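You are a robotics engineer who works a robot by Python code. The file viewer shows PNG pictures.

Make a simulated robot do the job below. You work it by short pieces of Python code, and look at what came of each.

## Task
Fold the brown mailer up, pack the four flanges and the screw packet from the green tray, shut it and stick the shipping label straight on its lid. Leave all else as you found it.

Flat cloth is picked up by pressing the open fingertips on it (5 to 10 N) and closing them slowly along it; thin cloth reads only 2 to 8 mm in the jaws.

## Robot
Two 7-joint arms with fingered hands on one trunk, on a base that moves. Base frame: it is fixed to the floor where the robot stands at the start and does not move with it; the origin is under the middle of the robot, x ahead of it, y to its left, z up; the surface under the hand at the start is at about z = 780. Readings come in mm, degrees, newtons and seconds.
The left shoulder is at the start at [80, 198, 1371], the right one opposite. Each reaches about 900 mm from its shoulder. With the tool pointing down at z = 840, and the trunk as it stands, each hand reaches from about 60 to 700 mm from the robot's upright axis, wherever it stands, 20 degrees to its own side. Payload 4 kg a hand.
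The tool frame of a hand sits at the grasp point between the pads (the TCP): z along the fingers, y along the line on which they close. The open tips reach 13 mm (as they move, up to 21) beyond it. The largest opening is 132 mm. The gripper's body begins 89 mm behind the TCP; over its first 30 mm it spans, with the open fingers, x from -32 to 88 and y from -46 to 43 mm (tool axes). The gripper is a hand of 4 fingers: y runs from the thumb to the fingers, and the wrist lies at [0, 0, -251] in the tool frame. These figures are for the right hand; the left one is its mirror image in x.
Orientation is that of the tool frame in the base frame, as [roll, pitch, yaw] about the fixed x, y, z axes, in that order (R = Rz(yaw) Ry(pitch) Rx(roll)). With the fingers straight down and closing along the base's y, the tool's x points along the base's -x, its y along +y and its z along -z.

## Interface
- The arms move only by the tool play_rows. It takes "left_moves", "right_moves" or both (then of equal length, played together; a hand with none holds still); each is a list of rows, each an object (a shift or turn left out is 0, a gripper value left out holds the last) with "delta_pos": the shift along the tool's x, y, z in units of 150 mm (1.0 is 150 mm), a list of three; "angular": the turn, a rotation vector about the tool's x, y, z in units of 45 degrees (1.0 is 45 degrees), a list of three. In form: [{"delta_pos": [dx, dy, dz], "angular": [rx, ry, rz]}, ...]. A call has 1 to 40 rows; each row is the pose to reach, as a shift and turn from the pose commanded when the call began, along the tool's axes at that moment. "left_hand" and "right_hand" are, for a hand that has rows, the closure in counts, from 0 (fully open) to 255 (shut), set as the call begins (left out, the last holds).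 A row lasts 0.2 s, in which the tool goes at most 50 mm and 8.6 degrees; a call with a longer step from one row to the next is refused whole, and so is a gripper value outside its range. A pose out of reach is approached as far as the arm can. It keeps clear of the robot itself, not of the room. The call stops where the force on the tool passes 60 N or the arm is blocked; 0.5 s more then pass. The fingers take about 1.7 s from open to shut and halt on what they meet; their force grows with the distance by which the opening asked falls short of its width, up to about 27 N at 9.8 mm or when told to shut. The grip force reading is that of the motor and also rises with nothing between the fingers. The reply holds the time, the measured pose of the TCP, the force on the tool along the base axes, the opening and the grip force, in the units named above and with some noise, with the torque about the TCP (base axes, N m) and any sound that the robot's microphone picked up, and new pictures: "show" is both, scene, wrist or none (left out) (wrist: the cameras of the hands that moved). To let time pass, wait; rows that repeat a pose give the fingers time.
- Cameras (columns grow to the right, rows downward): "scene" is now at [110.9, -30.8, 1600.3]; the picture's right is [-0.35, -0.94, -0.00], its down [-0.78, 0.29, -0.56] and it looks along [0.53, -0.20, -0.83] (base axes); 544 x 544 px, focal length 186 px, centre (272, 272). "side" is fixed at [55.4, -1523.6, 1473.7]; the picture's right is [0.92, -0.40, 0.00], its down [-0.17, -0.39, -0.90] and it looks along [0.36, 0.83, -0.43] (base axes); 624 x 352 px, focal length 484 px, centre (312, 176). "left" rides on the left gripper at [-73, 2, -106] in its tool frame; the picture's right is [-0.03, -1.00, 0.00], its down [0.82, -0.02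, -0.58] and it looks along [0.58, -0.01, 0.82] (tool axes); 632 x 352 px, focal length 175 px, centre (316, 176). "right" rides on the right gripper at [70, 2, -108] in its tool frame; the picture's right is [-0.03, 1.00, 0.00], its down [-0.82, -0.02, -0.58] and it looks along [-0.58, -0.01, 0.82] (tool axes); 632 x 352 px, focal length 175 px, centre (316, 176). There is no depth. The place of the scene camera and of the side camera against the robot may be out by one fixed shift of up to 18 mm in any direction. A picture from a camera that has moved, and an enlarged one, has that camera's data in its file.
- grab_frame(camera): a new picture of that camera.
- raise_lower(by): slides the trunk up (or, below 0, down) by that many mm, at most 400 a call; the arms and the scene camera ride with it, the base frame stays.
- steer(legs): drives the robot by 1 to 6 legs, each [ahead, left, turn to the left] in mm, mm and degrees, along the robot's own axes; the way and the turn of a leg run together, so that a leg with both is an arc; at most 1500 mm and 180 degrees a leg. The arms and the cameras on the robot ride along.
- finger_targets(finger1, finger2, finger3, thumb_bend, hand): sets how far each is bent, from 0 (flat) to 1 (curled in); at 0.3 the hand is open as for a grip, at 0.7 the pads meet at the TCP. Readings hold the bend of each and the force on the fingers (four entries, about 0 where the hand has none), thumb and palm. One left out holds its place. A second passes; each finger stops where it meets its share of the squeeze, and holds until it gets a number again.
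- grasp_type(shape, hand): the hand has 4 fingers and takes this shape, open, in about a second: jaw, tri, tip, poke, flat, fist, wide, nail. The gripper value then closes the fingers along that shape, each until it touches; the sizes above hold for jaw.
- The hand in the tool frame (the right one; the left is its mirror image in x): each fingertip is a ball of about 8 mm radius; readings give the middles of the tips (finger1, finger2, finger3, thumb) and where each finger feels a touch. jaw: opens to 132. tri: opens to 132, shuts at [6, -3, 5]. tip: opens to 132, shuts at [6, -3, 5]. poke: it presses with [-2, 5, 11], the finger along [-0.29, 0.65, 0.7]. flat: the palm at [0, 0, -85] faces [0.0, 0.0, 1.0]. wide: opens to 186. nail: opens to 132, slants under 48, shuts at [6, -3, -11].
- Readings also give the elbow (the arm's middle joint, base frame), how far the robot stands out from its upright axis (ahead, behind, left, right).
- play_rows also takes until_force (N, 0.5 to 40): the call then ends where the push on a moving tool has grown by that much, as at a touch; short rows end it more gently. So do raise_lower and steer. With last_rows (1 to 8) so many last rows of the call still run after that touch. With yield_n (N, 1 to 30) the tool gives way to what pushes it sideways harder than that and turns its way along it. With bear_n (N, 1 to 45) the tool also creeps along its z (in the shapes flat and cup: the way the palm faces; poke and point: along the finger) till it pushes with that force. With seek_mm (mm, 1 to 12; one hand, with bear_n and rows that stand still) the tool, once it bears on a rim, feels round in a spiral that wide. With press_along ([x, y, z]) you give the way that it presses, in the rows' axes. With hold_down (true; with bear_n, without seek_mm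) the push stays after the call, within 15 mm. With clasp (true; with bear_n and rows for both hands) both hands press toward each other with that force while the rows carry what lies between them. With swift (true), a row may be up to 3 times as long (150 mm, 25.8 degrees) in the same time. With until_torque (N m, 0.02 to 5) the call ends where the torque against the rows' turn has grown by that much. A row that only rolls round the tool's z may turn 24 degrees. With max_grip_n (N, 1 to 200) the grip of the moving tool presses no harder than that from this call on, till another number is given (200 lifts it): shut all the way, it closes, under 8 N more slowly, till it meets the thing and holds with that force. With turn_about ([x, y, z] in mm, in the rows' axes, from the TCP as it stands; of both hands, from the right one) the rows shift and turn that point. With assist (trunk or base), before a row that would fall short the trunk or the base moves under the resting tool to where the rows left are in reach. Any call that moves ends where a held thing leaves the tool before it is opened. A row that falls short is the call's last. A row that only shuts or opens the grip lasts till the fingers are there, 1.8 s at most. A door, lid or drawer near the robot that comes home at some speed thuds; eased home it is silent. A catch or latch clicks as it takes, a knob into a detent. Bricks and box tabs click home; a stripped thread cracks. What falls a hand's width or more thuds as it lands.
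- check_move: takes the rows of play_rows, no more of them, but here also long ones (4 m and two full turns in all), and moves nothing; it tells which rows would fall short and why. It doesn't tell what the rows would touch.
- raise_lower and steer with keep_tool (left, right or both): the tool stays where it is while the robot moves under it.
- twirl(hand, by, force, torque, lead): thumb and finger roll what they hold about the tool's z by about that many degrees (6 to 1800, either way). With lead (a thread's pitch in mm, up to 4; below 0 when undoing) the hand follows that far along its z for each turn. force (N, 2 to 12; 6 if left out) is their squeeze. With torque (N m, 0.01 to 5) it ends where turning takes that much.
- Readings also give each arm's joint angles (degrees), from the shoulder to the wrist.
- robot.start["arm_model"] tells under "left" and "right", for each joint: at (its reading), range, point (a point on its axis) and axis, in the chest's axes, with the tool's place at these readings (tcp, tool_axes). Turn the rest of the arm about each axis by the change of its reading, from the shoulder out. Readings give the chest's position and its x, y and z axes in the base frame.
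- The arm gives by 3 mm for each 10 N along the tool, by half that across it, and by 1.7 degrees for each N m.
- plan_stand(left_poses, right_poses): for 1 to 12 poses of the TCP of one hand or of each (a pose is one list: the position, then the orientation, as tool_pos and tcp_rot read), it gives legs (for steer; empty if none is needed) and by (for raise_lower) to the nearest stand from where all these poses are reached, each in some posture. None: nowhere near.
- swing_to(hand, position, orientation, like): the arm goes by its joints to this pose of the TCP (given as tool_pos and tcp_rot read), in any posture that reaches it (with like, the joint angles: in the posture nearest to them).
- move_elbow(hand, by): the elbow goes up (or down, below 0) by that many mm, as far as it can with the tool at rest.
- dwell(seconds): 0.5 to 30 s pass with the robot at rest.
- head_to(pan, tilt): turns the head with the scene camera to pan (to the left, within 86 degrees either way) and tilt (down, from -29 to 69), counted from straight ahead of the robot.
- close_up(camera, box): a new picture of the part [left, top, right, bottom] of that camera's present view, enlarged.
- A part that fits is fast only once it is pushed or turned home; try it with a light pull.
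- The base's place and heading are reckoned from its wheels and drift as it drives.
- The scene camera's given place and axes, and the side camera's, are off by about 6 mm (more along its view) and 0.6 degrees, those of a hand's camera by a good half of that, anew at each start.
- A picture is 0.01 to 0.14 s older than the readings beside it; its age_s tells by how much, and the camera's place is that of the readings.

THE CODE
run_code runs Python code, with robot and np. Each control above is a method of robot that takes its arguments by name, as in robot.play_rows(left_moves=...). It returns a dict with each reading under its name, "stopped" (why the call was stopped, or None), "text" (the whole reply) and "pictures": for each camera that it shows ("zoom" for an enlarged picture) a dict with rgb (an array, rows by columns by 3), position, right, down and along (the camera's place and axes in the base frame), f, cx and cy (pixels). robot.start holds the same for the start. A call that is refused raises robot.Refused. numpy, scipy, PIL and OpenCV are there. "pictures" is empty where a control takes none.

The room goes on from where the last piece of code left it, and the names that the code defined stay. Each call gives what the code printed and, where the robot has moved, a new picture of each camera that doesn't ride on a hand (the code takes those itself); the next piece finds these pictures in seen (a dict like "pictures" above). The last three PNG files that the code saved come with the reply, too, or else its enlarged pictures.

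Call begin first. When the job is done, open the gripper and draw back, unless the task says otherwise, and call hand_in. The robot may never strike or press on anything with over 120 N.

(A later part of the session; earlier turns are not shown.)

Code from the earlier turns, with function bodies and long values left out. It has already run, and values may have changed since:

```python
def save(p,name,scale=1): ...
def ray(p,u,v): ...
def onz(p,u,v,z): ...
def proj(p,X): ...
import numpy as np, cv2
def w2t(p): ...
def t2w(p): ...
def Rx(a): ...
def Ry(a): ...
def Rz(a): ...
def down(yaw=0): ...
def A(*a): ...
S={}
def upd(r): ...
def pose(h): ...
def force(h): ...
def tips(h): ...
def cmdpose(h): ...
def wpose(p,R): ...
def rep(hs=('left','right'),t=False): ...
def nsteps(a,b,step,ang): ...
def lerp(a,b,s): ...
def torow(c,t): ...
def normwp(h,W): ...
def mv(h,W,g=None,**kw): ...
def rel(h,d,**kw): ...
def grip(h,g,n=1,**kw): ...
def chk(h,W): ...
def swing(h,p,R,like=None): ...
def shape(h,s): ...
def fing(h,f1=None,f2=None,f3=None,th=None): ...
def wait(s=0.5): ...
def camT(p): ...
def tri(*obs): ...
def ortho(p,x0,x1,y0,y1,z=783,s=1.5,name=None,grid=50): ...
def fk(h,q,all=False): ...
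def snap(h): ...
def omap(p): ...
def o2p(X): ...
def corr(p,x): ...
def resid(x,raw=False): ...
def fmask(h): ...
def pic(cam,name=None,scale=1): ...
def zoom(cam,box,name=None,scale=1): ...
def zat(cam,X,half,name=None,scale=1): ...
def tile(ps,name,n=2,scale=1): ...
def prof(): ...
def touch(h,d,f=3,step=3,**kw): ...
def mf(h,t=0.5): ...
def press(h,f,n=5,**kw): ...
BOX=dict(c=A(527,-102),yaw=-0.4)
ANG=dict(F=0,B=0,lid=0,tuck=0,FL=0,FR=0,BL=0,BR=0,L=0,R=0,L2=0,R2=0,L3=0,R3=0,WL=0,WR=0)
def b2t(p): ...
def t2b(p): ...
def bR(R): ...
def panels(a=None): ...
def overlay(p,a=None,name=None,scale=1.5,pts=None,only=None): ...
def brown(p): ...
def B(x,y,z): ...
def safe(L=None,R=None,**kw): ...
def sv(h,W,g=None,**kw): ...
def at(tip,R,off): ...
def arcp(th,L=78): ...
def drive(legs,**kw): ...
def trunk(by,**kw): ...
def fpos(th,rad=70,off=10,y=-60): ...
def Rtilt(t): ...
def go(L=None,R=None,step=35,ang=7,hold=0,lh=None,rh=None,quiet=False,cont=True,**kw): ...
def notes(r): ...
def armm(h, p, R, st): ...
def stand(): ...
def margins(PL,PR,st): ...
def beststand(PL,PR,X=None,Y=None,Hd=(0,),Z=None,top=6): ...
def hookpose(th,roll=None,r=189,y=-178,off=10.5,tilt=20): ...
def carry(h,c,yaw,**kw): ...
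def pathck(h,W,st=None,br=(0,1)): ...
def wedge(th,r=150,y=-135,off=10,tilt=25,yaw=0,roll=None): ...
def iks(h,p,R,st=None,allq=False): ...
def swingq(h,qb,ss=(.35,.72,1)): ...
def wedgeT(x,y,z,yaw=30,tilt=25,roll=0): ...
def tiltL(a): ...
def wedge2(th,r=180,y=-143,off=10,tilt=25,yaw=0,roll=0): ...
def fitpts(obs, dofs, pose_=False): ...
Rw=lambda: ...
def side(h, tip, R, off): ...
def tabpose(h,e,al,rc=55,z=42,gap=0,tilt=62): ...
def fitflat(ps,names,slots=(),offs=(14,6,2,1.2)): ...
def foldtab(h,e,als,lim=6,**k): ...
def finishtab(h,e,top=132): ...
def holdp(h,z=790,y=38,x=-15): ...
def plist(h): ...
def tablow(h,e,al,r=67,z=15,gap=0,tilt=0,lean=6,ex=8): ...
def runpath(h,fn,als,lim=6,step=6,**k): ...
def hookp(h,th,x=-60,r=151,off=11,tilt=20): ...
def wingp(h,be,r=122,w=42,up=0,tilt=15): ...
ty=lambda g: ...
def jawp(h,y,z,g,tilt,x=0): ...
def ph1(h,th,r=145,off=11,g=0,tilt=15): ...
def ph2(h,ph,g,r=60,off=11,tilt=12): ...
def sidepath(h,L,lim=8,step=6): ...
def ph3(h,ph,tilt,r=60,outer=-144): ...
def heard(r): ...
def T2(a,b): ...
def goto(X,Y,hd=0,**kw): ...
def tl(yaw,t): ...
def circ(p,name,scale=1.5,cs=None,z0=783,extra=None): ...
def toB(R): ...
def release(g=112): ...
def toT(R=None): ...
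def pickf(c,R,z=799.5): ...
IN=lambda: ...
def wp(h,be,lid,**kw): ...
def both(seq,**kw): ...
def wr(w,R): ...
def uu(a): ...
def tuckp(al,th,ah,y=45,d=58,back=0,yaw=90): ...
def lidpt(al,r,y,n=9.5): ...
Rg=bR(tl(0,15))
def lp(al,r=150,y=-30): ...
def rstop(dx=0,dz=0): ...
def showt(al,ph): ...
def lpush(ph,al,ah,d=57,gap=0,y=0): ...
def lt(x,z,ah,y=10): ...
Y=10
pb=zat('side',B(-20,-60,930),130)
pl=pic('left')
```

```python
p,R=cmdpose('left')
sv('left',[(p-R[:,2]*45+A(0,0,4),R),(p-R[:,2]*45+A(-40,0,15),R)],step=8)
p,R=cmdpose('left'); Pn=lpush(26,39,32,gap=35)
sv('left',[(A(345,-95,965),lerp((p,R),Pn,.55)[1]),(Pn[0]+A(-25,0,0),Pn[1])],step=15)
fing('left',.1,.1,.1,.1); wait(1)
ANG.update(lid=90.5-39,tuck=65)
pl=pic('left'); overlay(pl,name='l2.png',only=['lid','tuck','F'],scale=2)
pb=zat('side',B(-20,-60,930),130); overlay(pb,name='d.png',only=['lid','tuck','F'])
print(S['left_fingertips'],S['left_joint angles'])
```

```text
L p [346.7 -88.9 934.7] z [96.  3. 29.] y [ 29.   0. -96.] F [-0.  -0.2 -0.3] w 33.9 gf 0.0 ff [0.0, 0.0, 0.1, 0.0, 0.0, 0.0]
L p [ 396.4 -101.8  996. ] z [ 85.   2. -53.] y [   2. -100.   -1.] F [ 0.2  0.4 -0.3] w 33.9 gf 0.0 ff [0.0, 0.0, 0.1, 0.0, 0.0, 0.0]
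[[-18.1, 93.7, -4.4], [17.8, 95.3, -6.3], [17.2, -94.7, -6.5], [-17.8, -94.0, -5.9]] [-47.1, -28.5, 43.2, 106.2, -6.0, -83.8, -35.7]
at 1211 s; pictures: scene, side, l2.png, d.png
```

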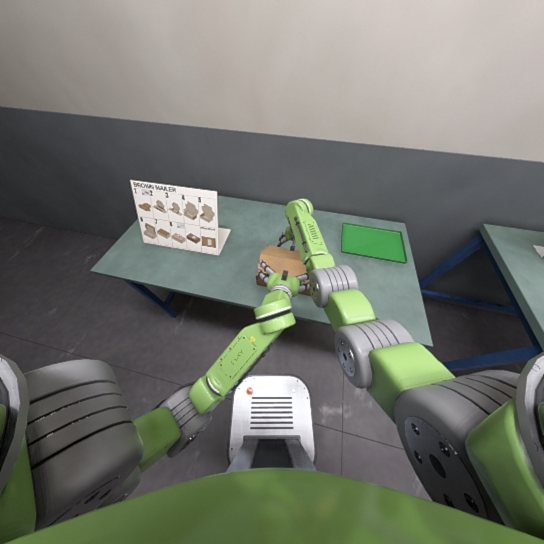

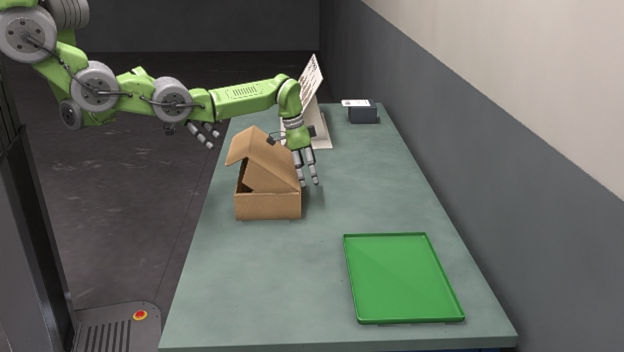

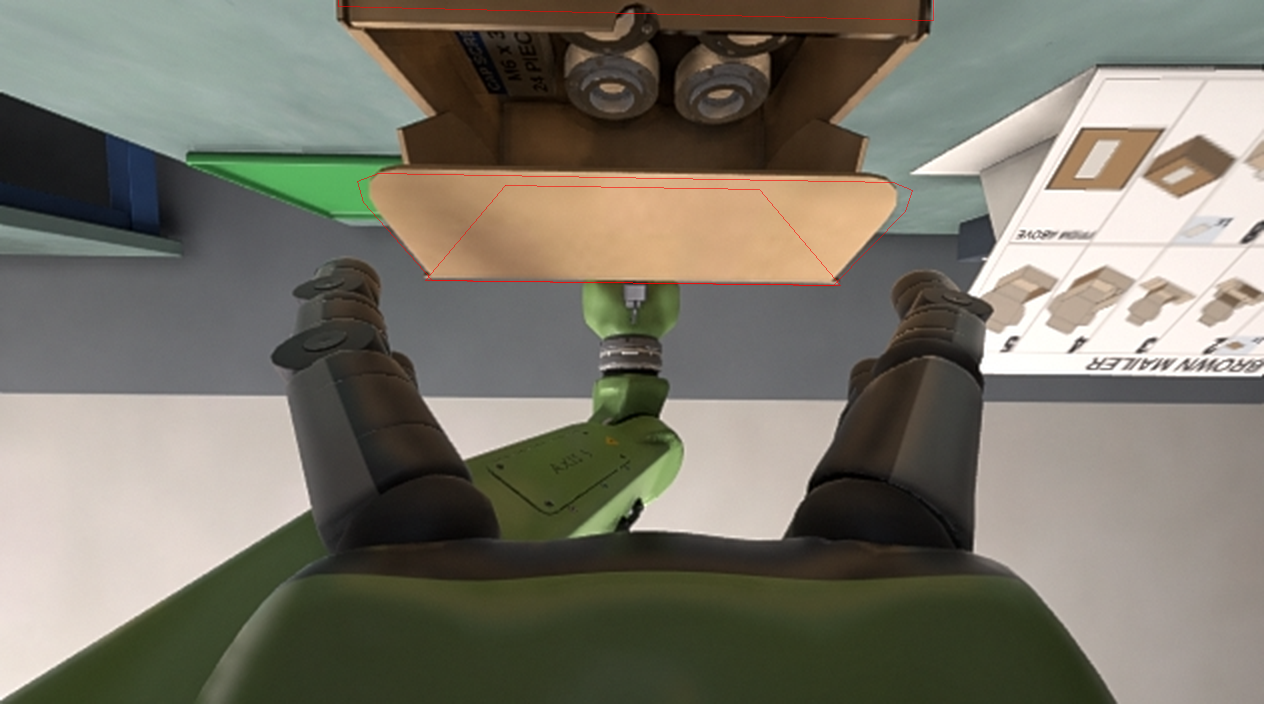

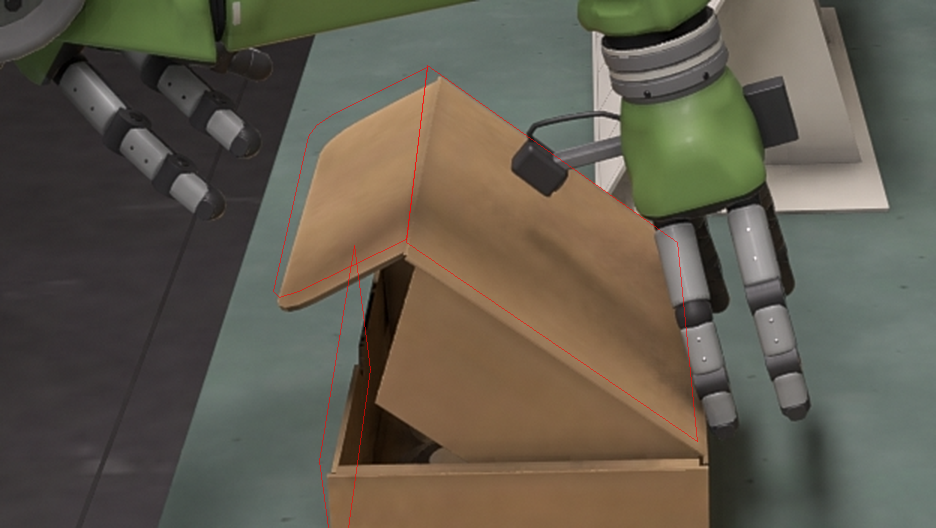

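```python
HX=91; ANG['F']=91
def step_(al,th,ah,gap,d=56):
    r=sv('left',[lpush(th-al,al,ah,gap=gap,d=d)],step=4,ang=3,quiet=True); heard(r)
    t=tips('left'); print((al,th),force('left'),force('right'),S['left_finger forces'],t2b(t[0]),t2b(t[3]))
    if np.linalg.norm(force('left'))>14: raise RuntimeError('force')
sv('left',[lpush(27,39,32,gap=12,d=56)],step=10)
for q in ((39,68,32,0),(38.5,78,27,-1),(38,88,22,-3),(37,97,16,-4),(35,105,10,-5)):
    step_(*q)
wait(.5); ANG.update(lid=90.5-35,tuck=103)
pl=pic('left'); overlay(pl,name='l2.png',only=['lid','tuck','F'],scale=2)
pb=zat('side',B(-40,-60,910),110); overlay(pb,name='d.png',only=['lid','tuck','F'])
```

```text
L p [ 431.8 -101.9  975.8] z [ 85.   2. -53.] y [   2. -100.   -1.] F [0.  0.9 0. ] w 173.0 gf 0.0 ff [0.0, 0.1, 0.0, 0.0, 0.0, 0.0]
(39, 68) [0.5 0.3 0.7] [ 2.9 -0.5  0.8] [0.0, 0.0, 0.1, 0.0, 0.0, 0.1] [-97.3 -95.3 949.6] [-97.6  93.  950.9]
(38.5, 78) [-2.3 -0.3  0. ] [3.2 0.1 0.6] [0.9, 0.1, 0.0, 0.0, 0.4, 0.0] [-93.9 -95.9 939.9] [-94.   92.9 939.7]
(38, 88) [-2.4 -0.8  1.8] [ 4.  -0.7 -0.1] [2.3, 0.0, 0.1, 0.0, 0.7, 0.1] [-86.4 -94.1 928.4] [-87.   91.8 927.6]
(37, 97) [-3.1 -0.9  1.6] [2.8 0.9 0.1] [0.0, 0.0, 0.0, 0.0, 3.6, 0.0] [-82.3 -95.4 918.1] [-81.6  92.  913.6]
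(35, 105) [-5.2 -2.   0.5] [ 2.8 -0.1  1.2] [0.6, 0.3, 0.1, 0.0, 4.1, 0.0] [-77.6 -94.7 908.7] [-76.  94. 905.]
at 1220 s; pictures: scene, side, l2.png, d.png
```

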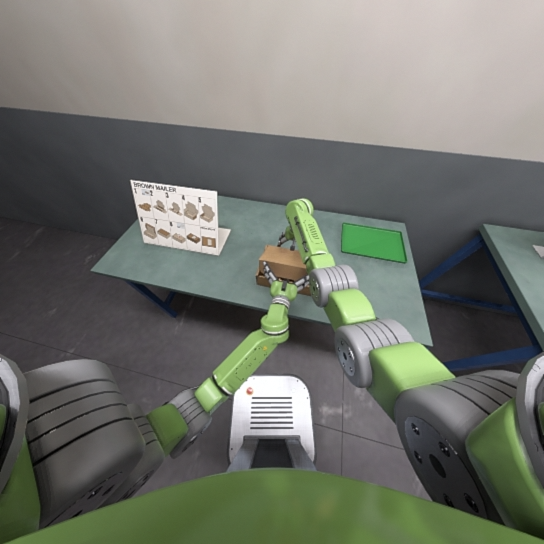

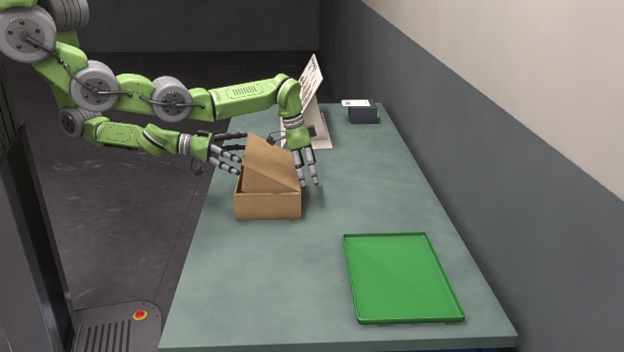

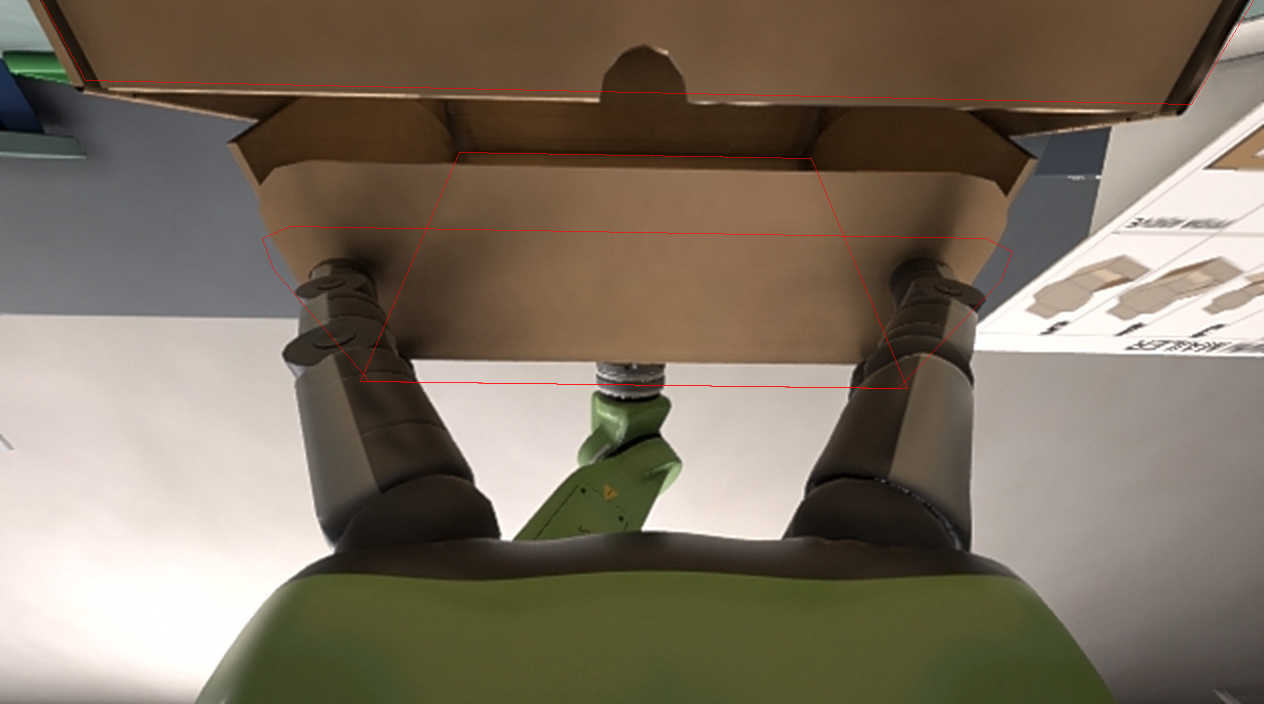

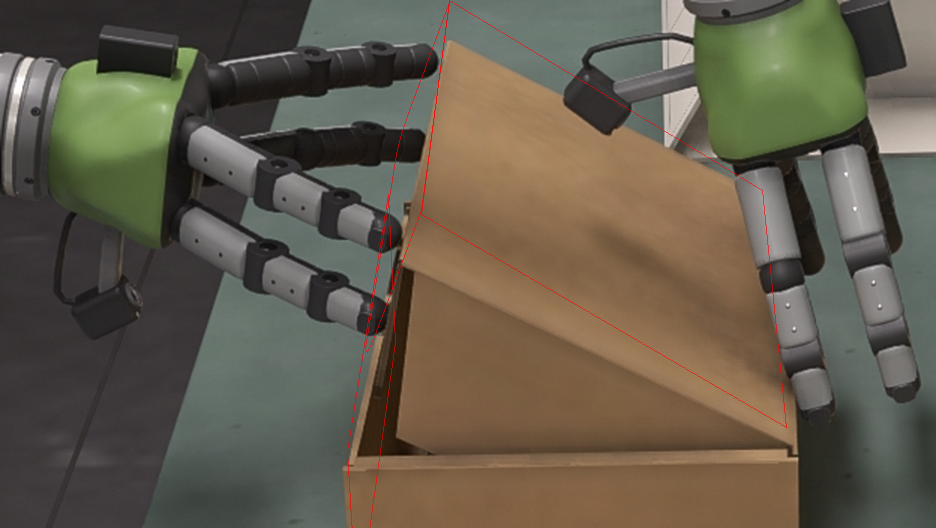

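```python
fitpts([(pl,2,'tuck',(0,7),410,359),(pl,2,'tuck',(0,7),850,363),(pl,2,'tuck',(3,4),320,160),(pl,2,'tuck',(3,4),945,172),(pl,2,'F',(1,2),200,91),(pl,2,'F',(1,2),1100,111)],['lid','tuck','F'])
P=panels(); print('tip',t2b(P['tuck'][3]),'wall top',t2b(P['F'][1]),'crease',t2b(P['tuck'][0]))
overlay(pl,name='l2.png',only=['lid','tuck','F','WL','WR'],scale=2)
ps=zat('scene',B(-70,0,880),130,'s.png',1.5)
```

```text
{'lid': np.float64(62.1), 'tuck': np.float64(95.2), 'F': np.float64(100.8)} {'c': array([520.8, -98.4]), 'yaw': np.float64(1.0555865223689571)} rms 1.2
tip [ -92.1 -102.   875.5] wall top [-74.4 130.  858.6] crease [ -63.4 -118.   942.6]
at 1220 s; pictures: l2.png, s.png
```

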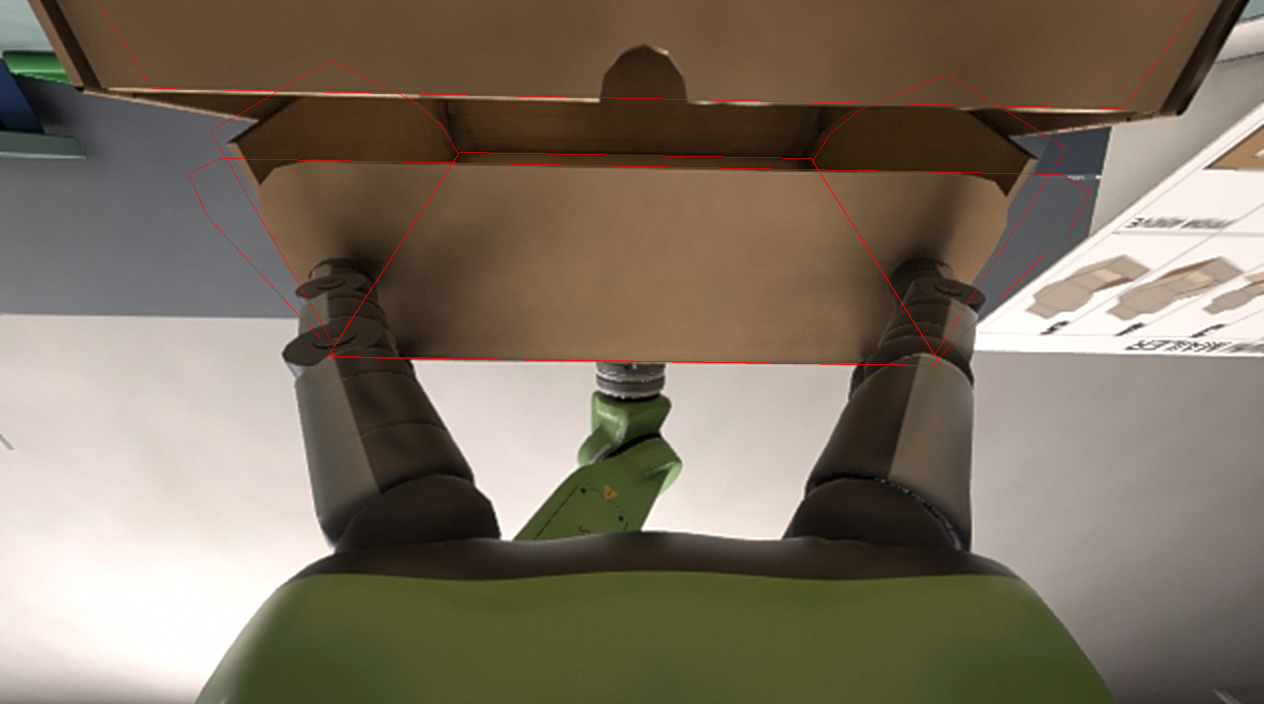

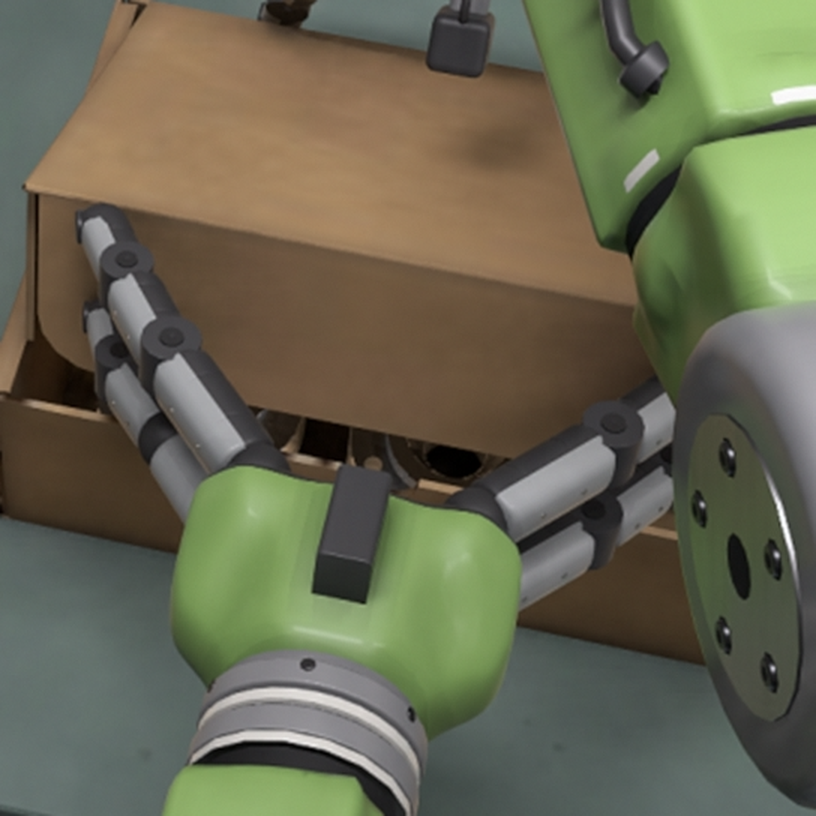

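```python
p,R=cmdpose('left'); H=B(91,0,860.5)
def abouth(da,dx=0):
    Q=bR(Ry(-da))@Rz(-BOX['yaw']); return (H+Q@(p-H)+A(dx,0,0),Q@R)
for da,dx in ((3,-.5),(6,-1),(8.5,-1.5),(11,-2)):
    r=sv('left',[abouth(da,dx)],step=3,ang=2,quiet=True); heard(r)
    t=tips('left'); print(da,force('left'),force('right'),S['left_finger forces'],t2b(t[0]),t2b(t[3]))
    if np.linalg.norm(force('left'))>12: break
wait(.5); ANG.update(F=91,lid=90.5-20,tuck=105)
pl=pic('left'); overlay(pl,name='l2.png',only=['lid','tuck','F'],scale=2)
pb=zat('side',B(-40,-60,890),110); overlay(pb,name='d.png',only=['lid','tuck','F'])
ps=zat('scene',B(-70,0,880),130,'s.png',1.5)
```

```text
3 [-2.9 -0.3  0.8] [ 1.  -0.1 -0.1] [1.9, 0.0, 0.1, 0.0, 1.5, 0.0] [-77.3 -94.3 899. ] [-77.7  92.4 895.5]
6 [-3.  -1.2  1.2] [2.6 0.8 0.2] [0.9, 0.0, 0.1, 0.1, 2.2, 0.0] [-80.3 -95.6 891.4] [-80.4  90.9 887.1]
8.5 [-2.  -1.   1.6] [1.1 0.7 0.7] [0.0, 0.0, 0.0, 0.1, 2.5, 0.0] [-84.1 -96.2 883.5] [-81.2  92.9 880. ]
11 [-2.7 -1.2  0.3] [1.8 0.1 0.2] [0.4, 0.0, 0.1, 0.0, 2.8, 0.0] [-83.4 -94.  876.1] [-81.7  92.  872.5]
at 1233 s; pictures: scene, side, l2.png, d.png, s.png
```

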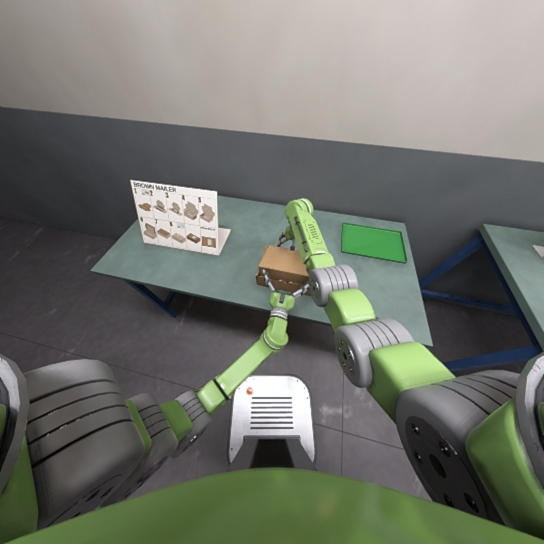

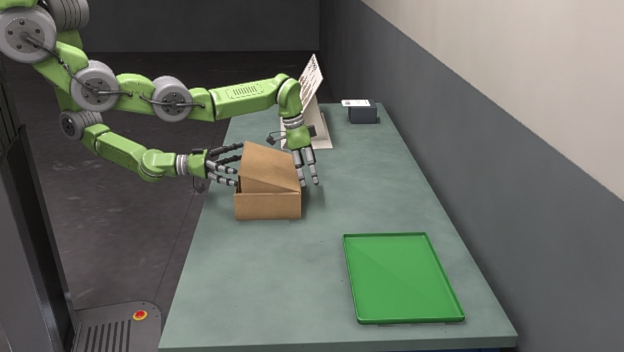

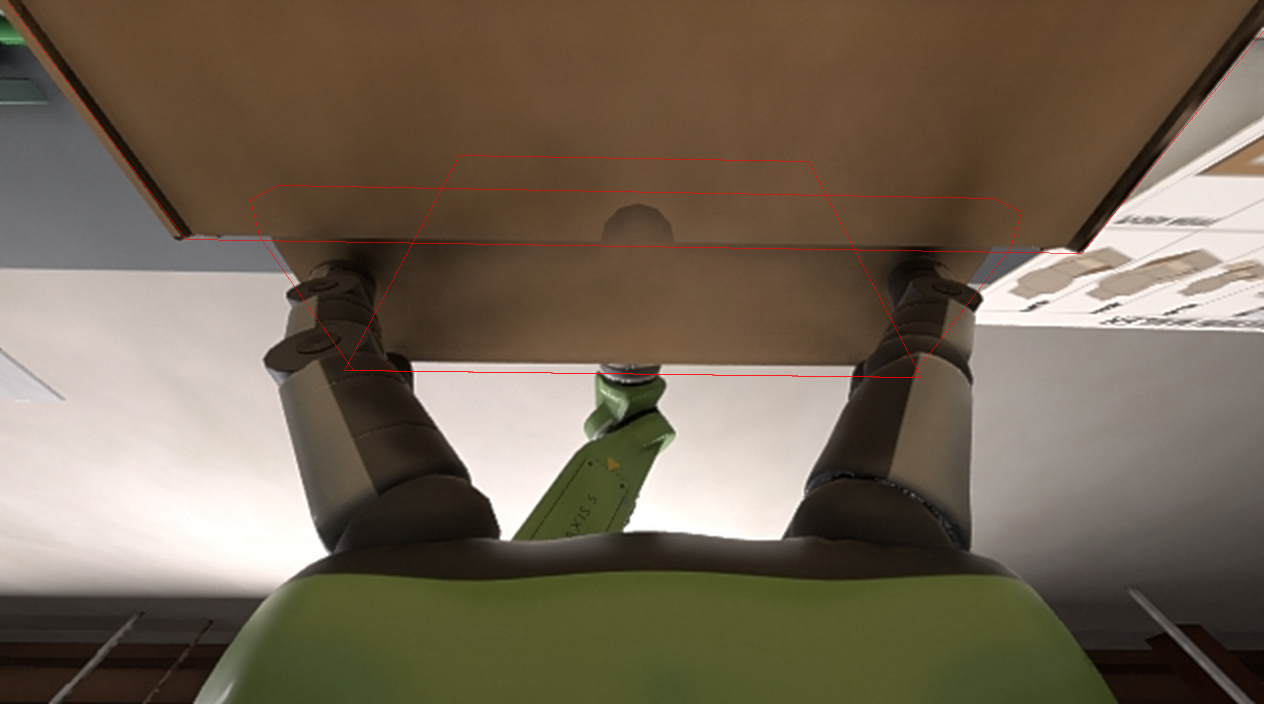

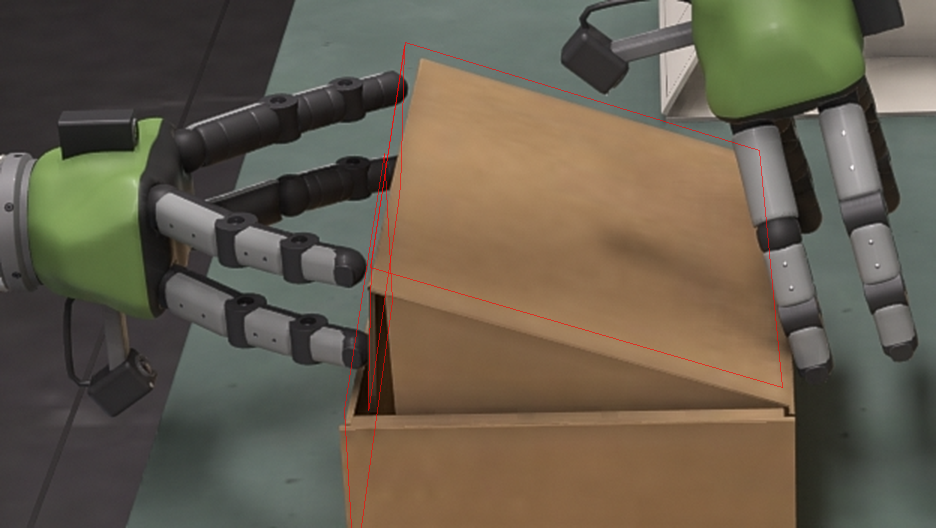

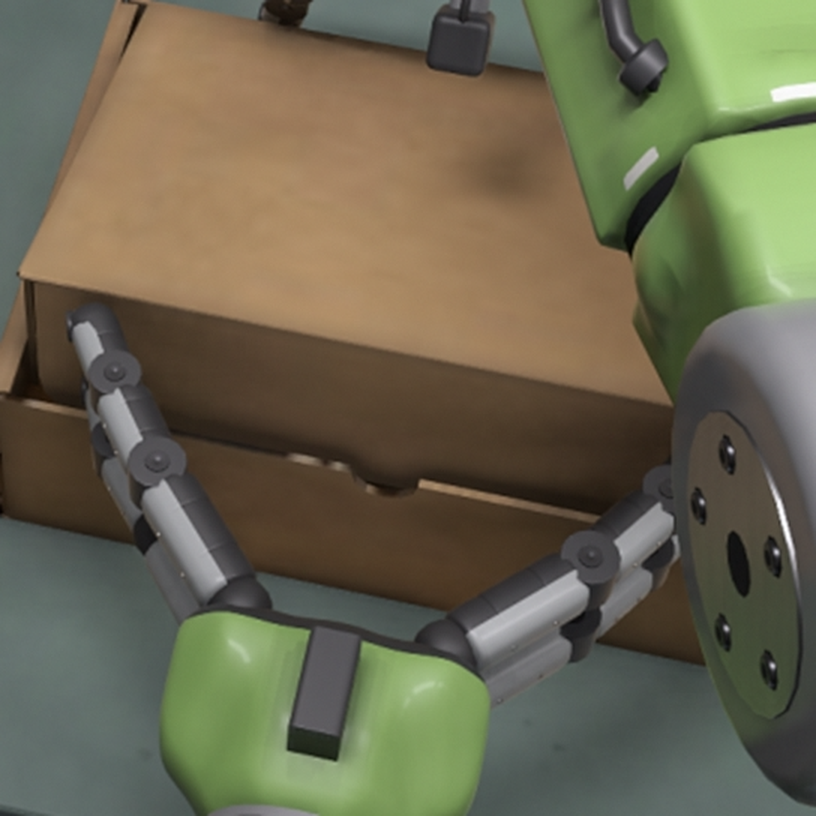

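```python
p,R=cmdpose('left')
sv('left',[(p+A(-12,0,0),R)],step=3); rep('right')
pb=zat('side',B(-40,-60,890),110,'d0.png',1.2)
p,R=cmdpose('right')
sv('right',[(p+A(8,0,3),R),(p+A(8,0,75),R)],step=10)
def lp(al,r=158,y=0,n=11): return at(lidpt(al,r,y,n),Rg,(18,0,5))
Rg=bR(tl(0,12))
sv('right',[(B(40,0,965),Rg),lp(27)],step=20)
p,R=cmdpose('left'); sv('left',[(p+A(-25,0,5),R),(p+A(-35,60,50),Rz(10)@Ry(20)@R)],step=15)
for a_ in (19,14,9,4):
    r=sv('right',[lp(a_)],step=4,hold=2,quiet=True); heard(r); print(a_,mf('right'),S['right_finger forces'])
    if mf('right')[2]>10: break
pb=zat('side',B(-20,-60,880),110,'d.png',1.5)
```

```text
L p [432.2 -99.  893.3] z [100.   1.   2.] y [   1. -100.   -0.] F [ 0.4 -0.2  0.1] w 171.0 gf 0.1 ff [0.0, 0.0, 0.0, 0.0, 0.0, 0.1]
R p [640.7 -96.4 863.9] z [ 26.   0. -97.] y [ -1. 100.  -0.] F [ 2.3  1.5 -0.4] w 131.1 gf 0.0 ff [1.1, 0.0, 0.0, 0.1, 0.2, 0.1]
R p [648.1 -95.1 939. ] z [ 26.   0. -97.] y [ -2. 100.  -0.] F [-0.9  0.3 -0.8] w 131.8 gf 0.1 ff [0.0, 0.0, 0.1, 0.0, 0.0, 0.0]
R p [ 491.5 -100.7  951. ] z [ 21.   0. -98.] y [ -2. 100.  -0.] F [-0.3 -1.4 -0.7] w 131.8 gf 0.0 ff [0.0, 0.0, 0.0, 0.1, 0.1, 0.1]
L p [395.6 -38.4 944.1] z [ 93.  18. -33.] y [ 18. -98.  -1.] F [ 0.   0.  -0.3] w 171.0 gf 0.0 ff [0.1, 0.1, 0.0, 0.0, 0.0, 0.1]
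19 [-0.3  0.   0.3] [0.0, 0.1, 0.1, 0.1, 0.1, 0.1]
14 [0.2 0.4 1. ] [0.0, 0.0, 0.0, 0.0, 1.1, 0.1]
9 [0.5 0.3 1. ] [0.1, 0.1, 0.0, 0.1, 0.7, 0.0]
4 [ 0.2 -0.1  0.5] [0.1, 0.1, 0.0, 0.0, 0.5, 0.0]
at 1252 s; pictures: scene, side, d0.png, d.png
```

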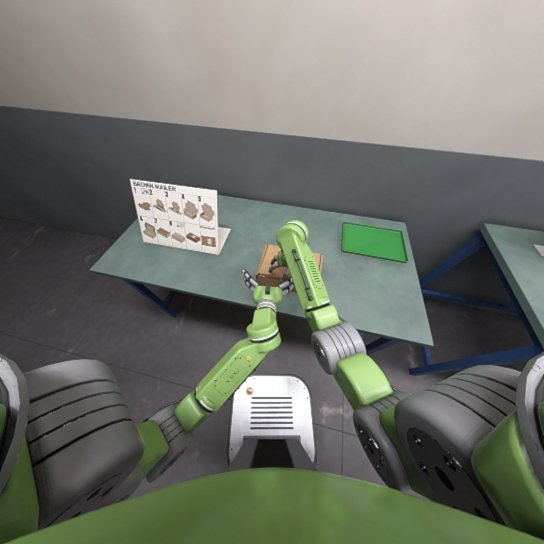

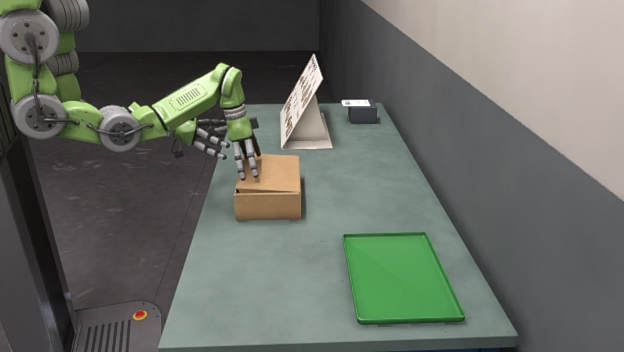

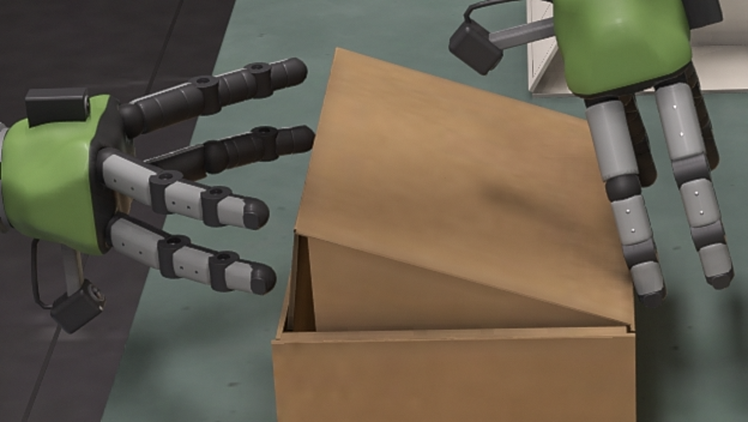

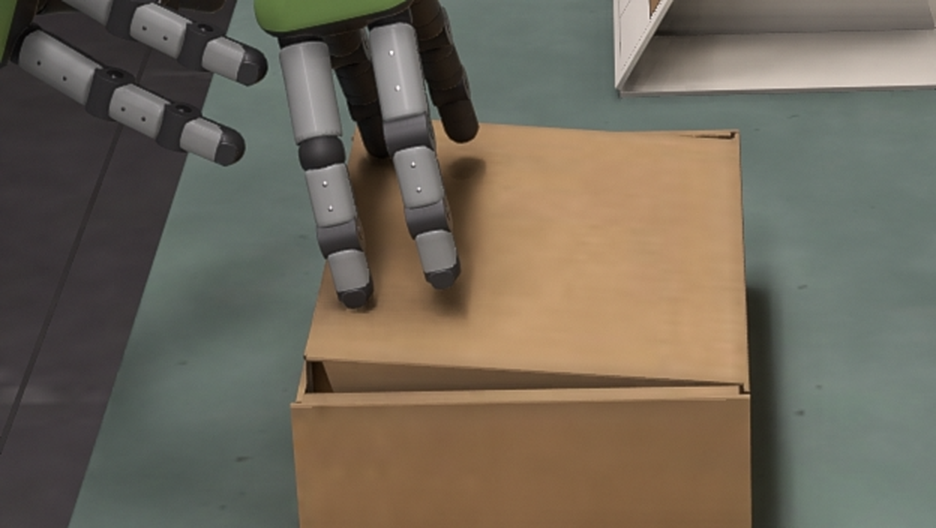

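```python
for a_ in (2,1,0,-0.7,-1.4,-2):
    r=sv('right',[lp(a_)],step=2,hold=2,quiet=True); heard(r); print(a_,mf('right'),S['right_finger forces'],t2b(tips('right')[0]))
    if mf('right')[2]>5: break
wait(2); print(mf('right'))
pb=zat('side',B(-20,-60,860),100,'d0.png',1.5)
p,R=cmdpose('right'); sv('right',[(p+A(0,0,12),R)],step=3); sv('right',[(p+A(20,0,80),R)],step=15); wait(2)
pb=zat('side',B(-20,-60,860),100,'d.png',1.5)
pl=pic('left','l.png',1.5)
```

```text
2 [0.7 0.7 3.6] [0.7, 0.1, 0.1, 0.1, 1.1, 0.0] [-65.9  74.6 878.2]
1 [1.4 0.6 4.4] [0.6, 0.0, 0.1, 0.0, 1.2, 0.0] [-66.   75.  875.2]
0 [1.8 1.4 6.5] [0.9, 0.0, 0.0, 0.0, 0.9, 0.0] [-65.7  74.3 874. ]
[0.6 1.4 4.8]
R p [471.5 -99.2 890.7] z [ 21.   0. -98.] y [ -2. 100.   0.] F [-0.1 -0.  -0.1] w 131.4 gf 0.1 ff [0.0, 0.1, 0.0, 0.0, 0.0, 0.0]
R p [490.8 -97.9 962.8] z [ 19.  -0. -98.] y [ -1. 100.  -0.] F [-0.4  0.   0.1] w 131.4 gf 0.0 ff [0.0, 0.0, 0.0, 0.0, 0.1, 0.0]
at 1265 s; pictures: scene, side, d0.png, d.png, l.png
```

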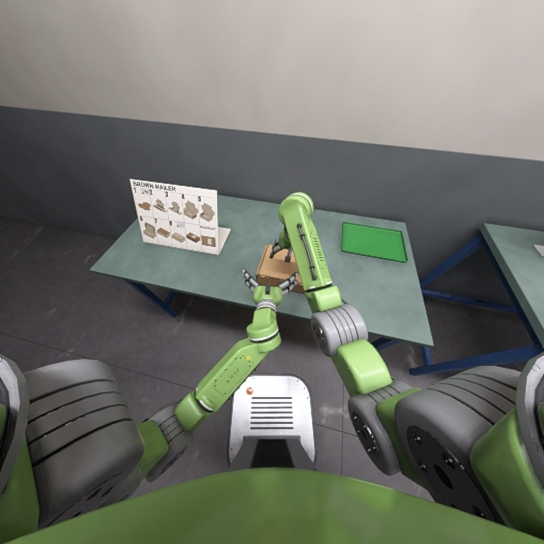

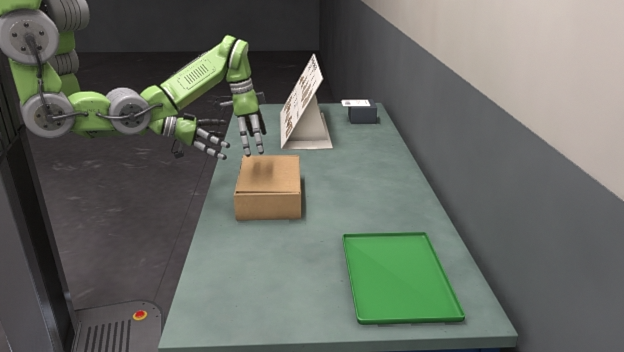

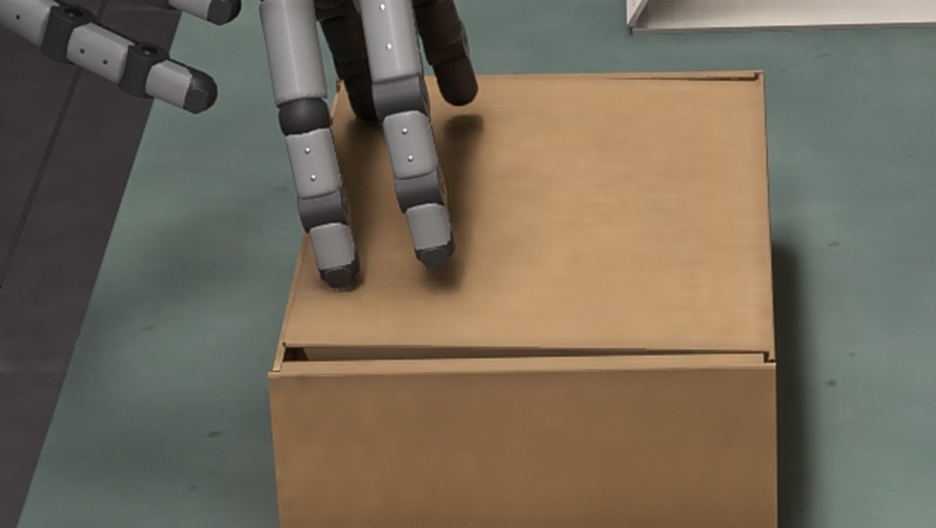

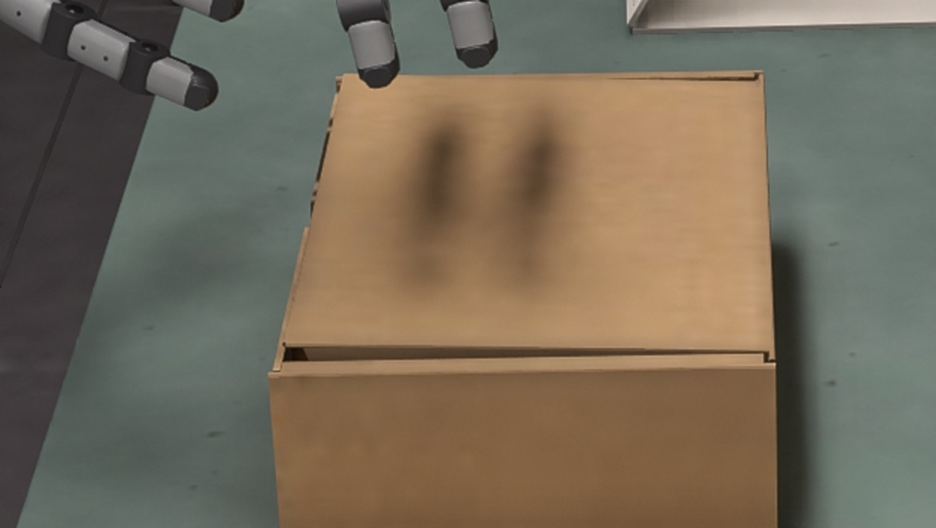

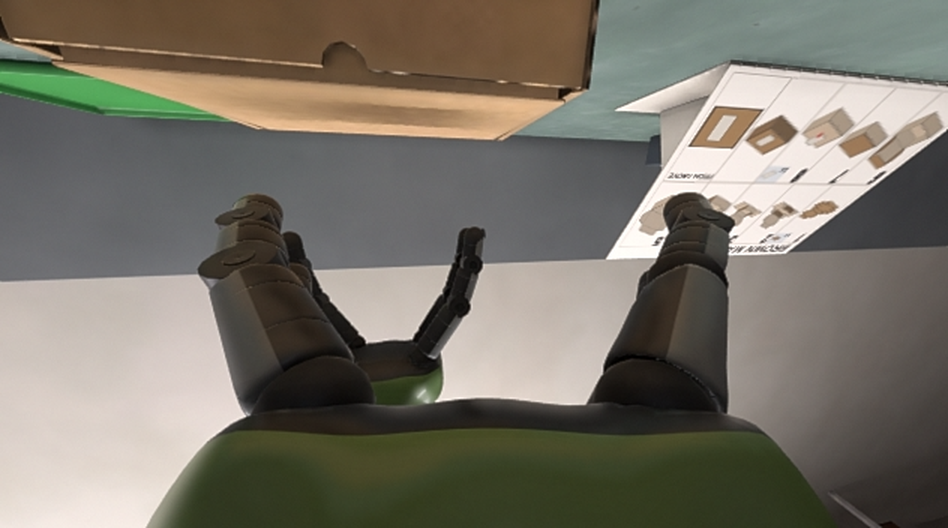

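```python
sv('right',[lp(4)],step=12)
for a_ in (1,0,-0.6,-1.2,-1.8,-2.4,-3,-3.6):
    r=sv('right',[lp(a_)],step=2,hold=2,quiet=True); heard(r); print(a_,mf('right'),t2b(tips('right')[0]),t2b(tips('right')[3]))
    if mf('right')[2]>15: break
pb=zat('side',B(-50,-100,860),60,'d0.png',1.5)
```

```text
R p [ 471.3 -101.1  890.7] z [ 21.  -0. -98.] y [ -2. 100.  -1.] F [0.2 1.  0.6] w 131.4 gf 0.1 ff [0.0, 0.0, 0.0, 0.0, 0.0, 0.0]
1 [1.6 2.  4. ] [-67.1  74.9 875.1] [-68.  -74.  876.9]
0 [2.1 1.6 7.1] [-65.9  74.1 873.4] [-67.5 -74.8 874.9]
-0.6 [2.9 1.  9. ] [-67.5  75.8 872. ] [-67.5 -72.3 872.6]
-1.2 [ 2.7  1.1 10.1] [-67.4  74.3 870.9] [-66.1 -73.1 870.5]
-1.8 [2.7 3.  9.9] [-67.3  73.9 870.1] [-67.1 -74.2 870.4]
-2.4 [2.7 3.5 9.8] [-67.7  75.6 867.8] [-67.8 -72.5 868.4]
-3 [ 4.6  4.3 11.9] [-64.8  75.  865.4] [-66.  -72.8 866.4]
-3.6 [ 5.9  5.3 10.6] [-66.5  73.9 865.2] [-67.1 -73.2 865.3]
at 1283 s; pictures: scene, side, d0.png
```

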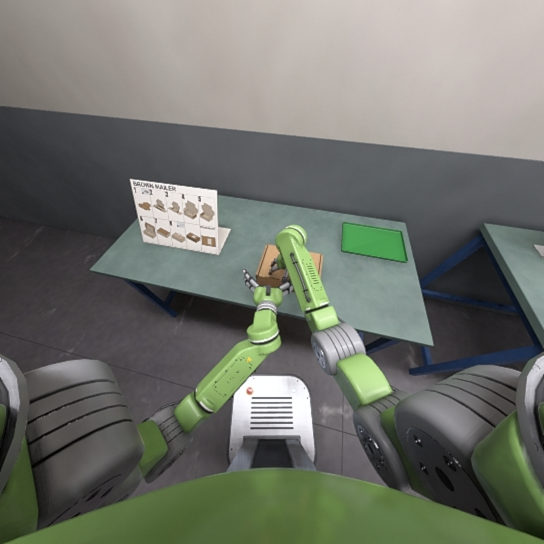

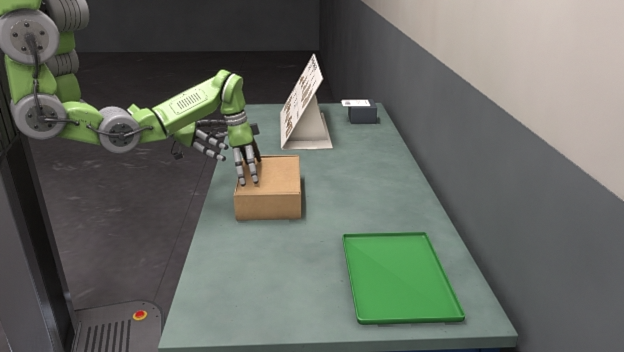

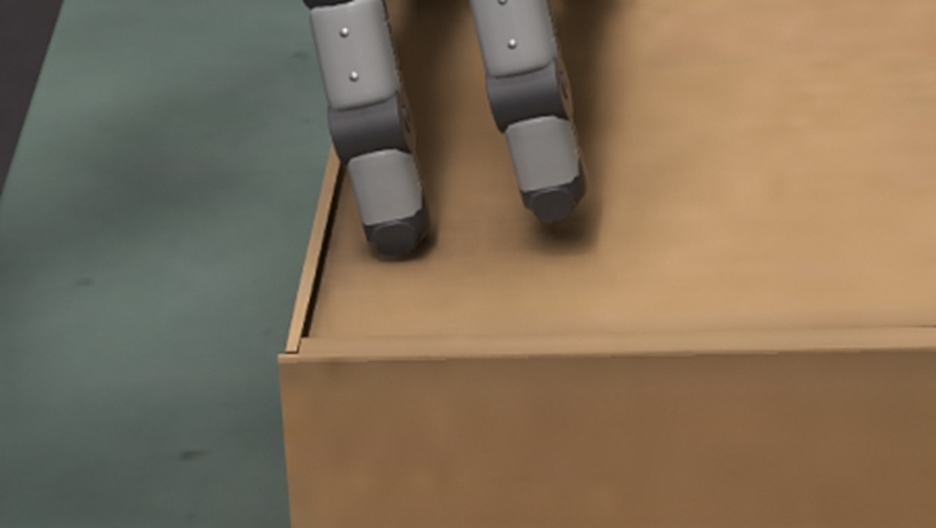

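```python
p,R=cmdpose('right')
for dz in (3,6,9,14):
    r=sv('right',[(p+A(0,0,dz),R)],step=2,hold=2,quiet=True); heard(r); print(dz,mf('right'),t2b(tips('right')[0]))
sv('right',[(p+A(30,-60,100),R)],step=15); wait(2)
pb=zat('side',B(-10,-100,860),80,'d.png',1.5)
pl=pic('left','l.png',1.5)
pr=pic('right','r.png',1.5)
```

```text
3 [6.7 5.7 6.3] [-65.3  74.3 864.4]
6 [7.6 6.  4. ] [-66.8  73.3 867.4]
9 [8.6 5.8 1.8] [-65.8  74.6 868.5]
14 [ 8.4  7.3 -2.2] [-64.1  73.4 874. ]
R p [ 498.9 -161.8  969.7] z [ 24.   2. -97.] y [ -4. 100.   2.] F [-0.3 -0.   1.1] w 130.9 gf 0.1 ff [0.0, 0.1, 0.0, 0.0, 0.0, 0.1]
at 1293 s; pictures: scene, side, d.png, l.png, r.png
```

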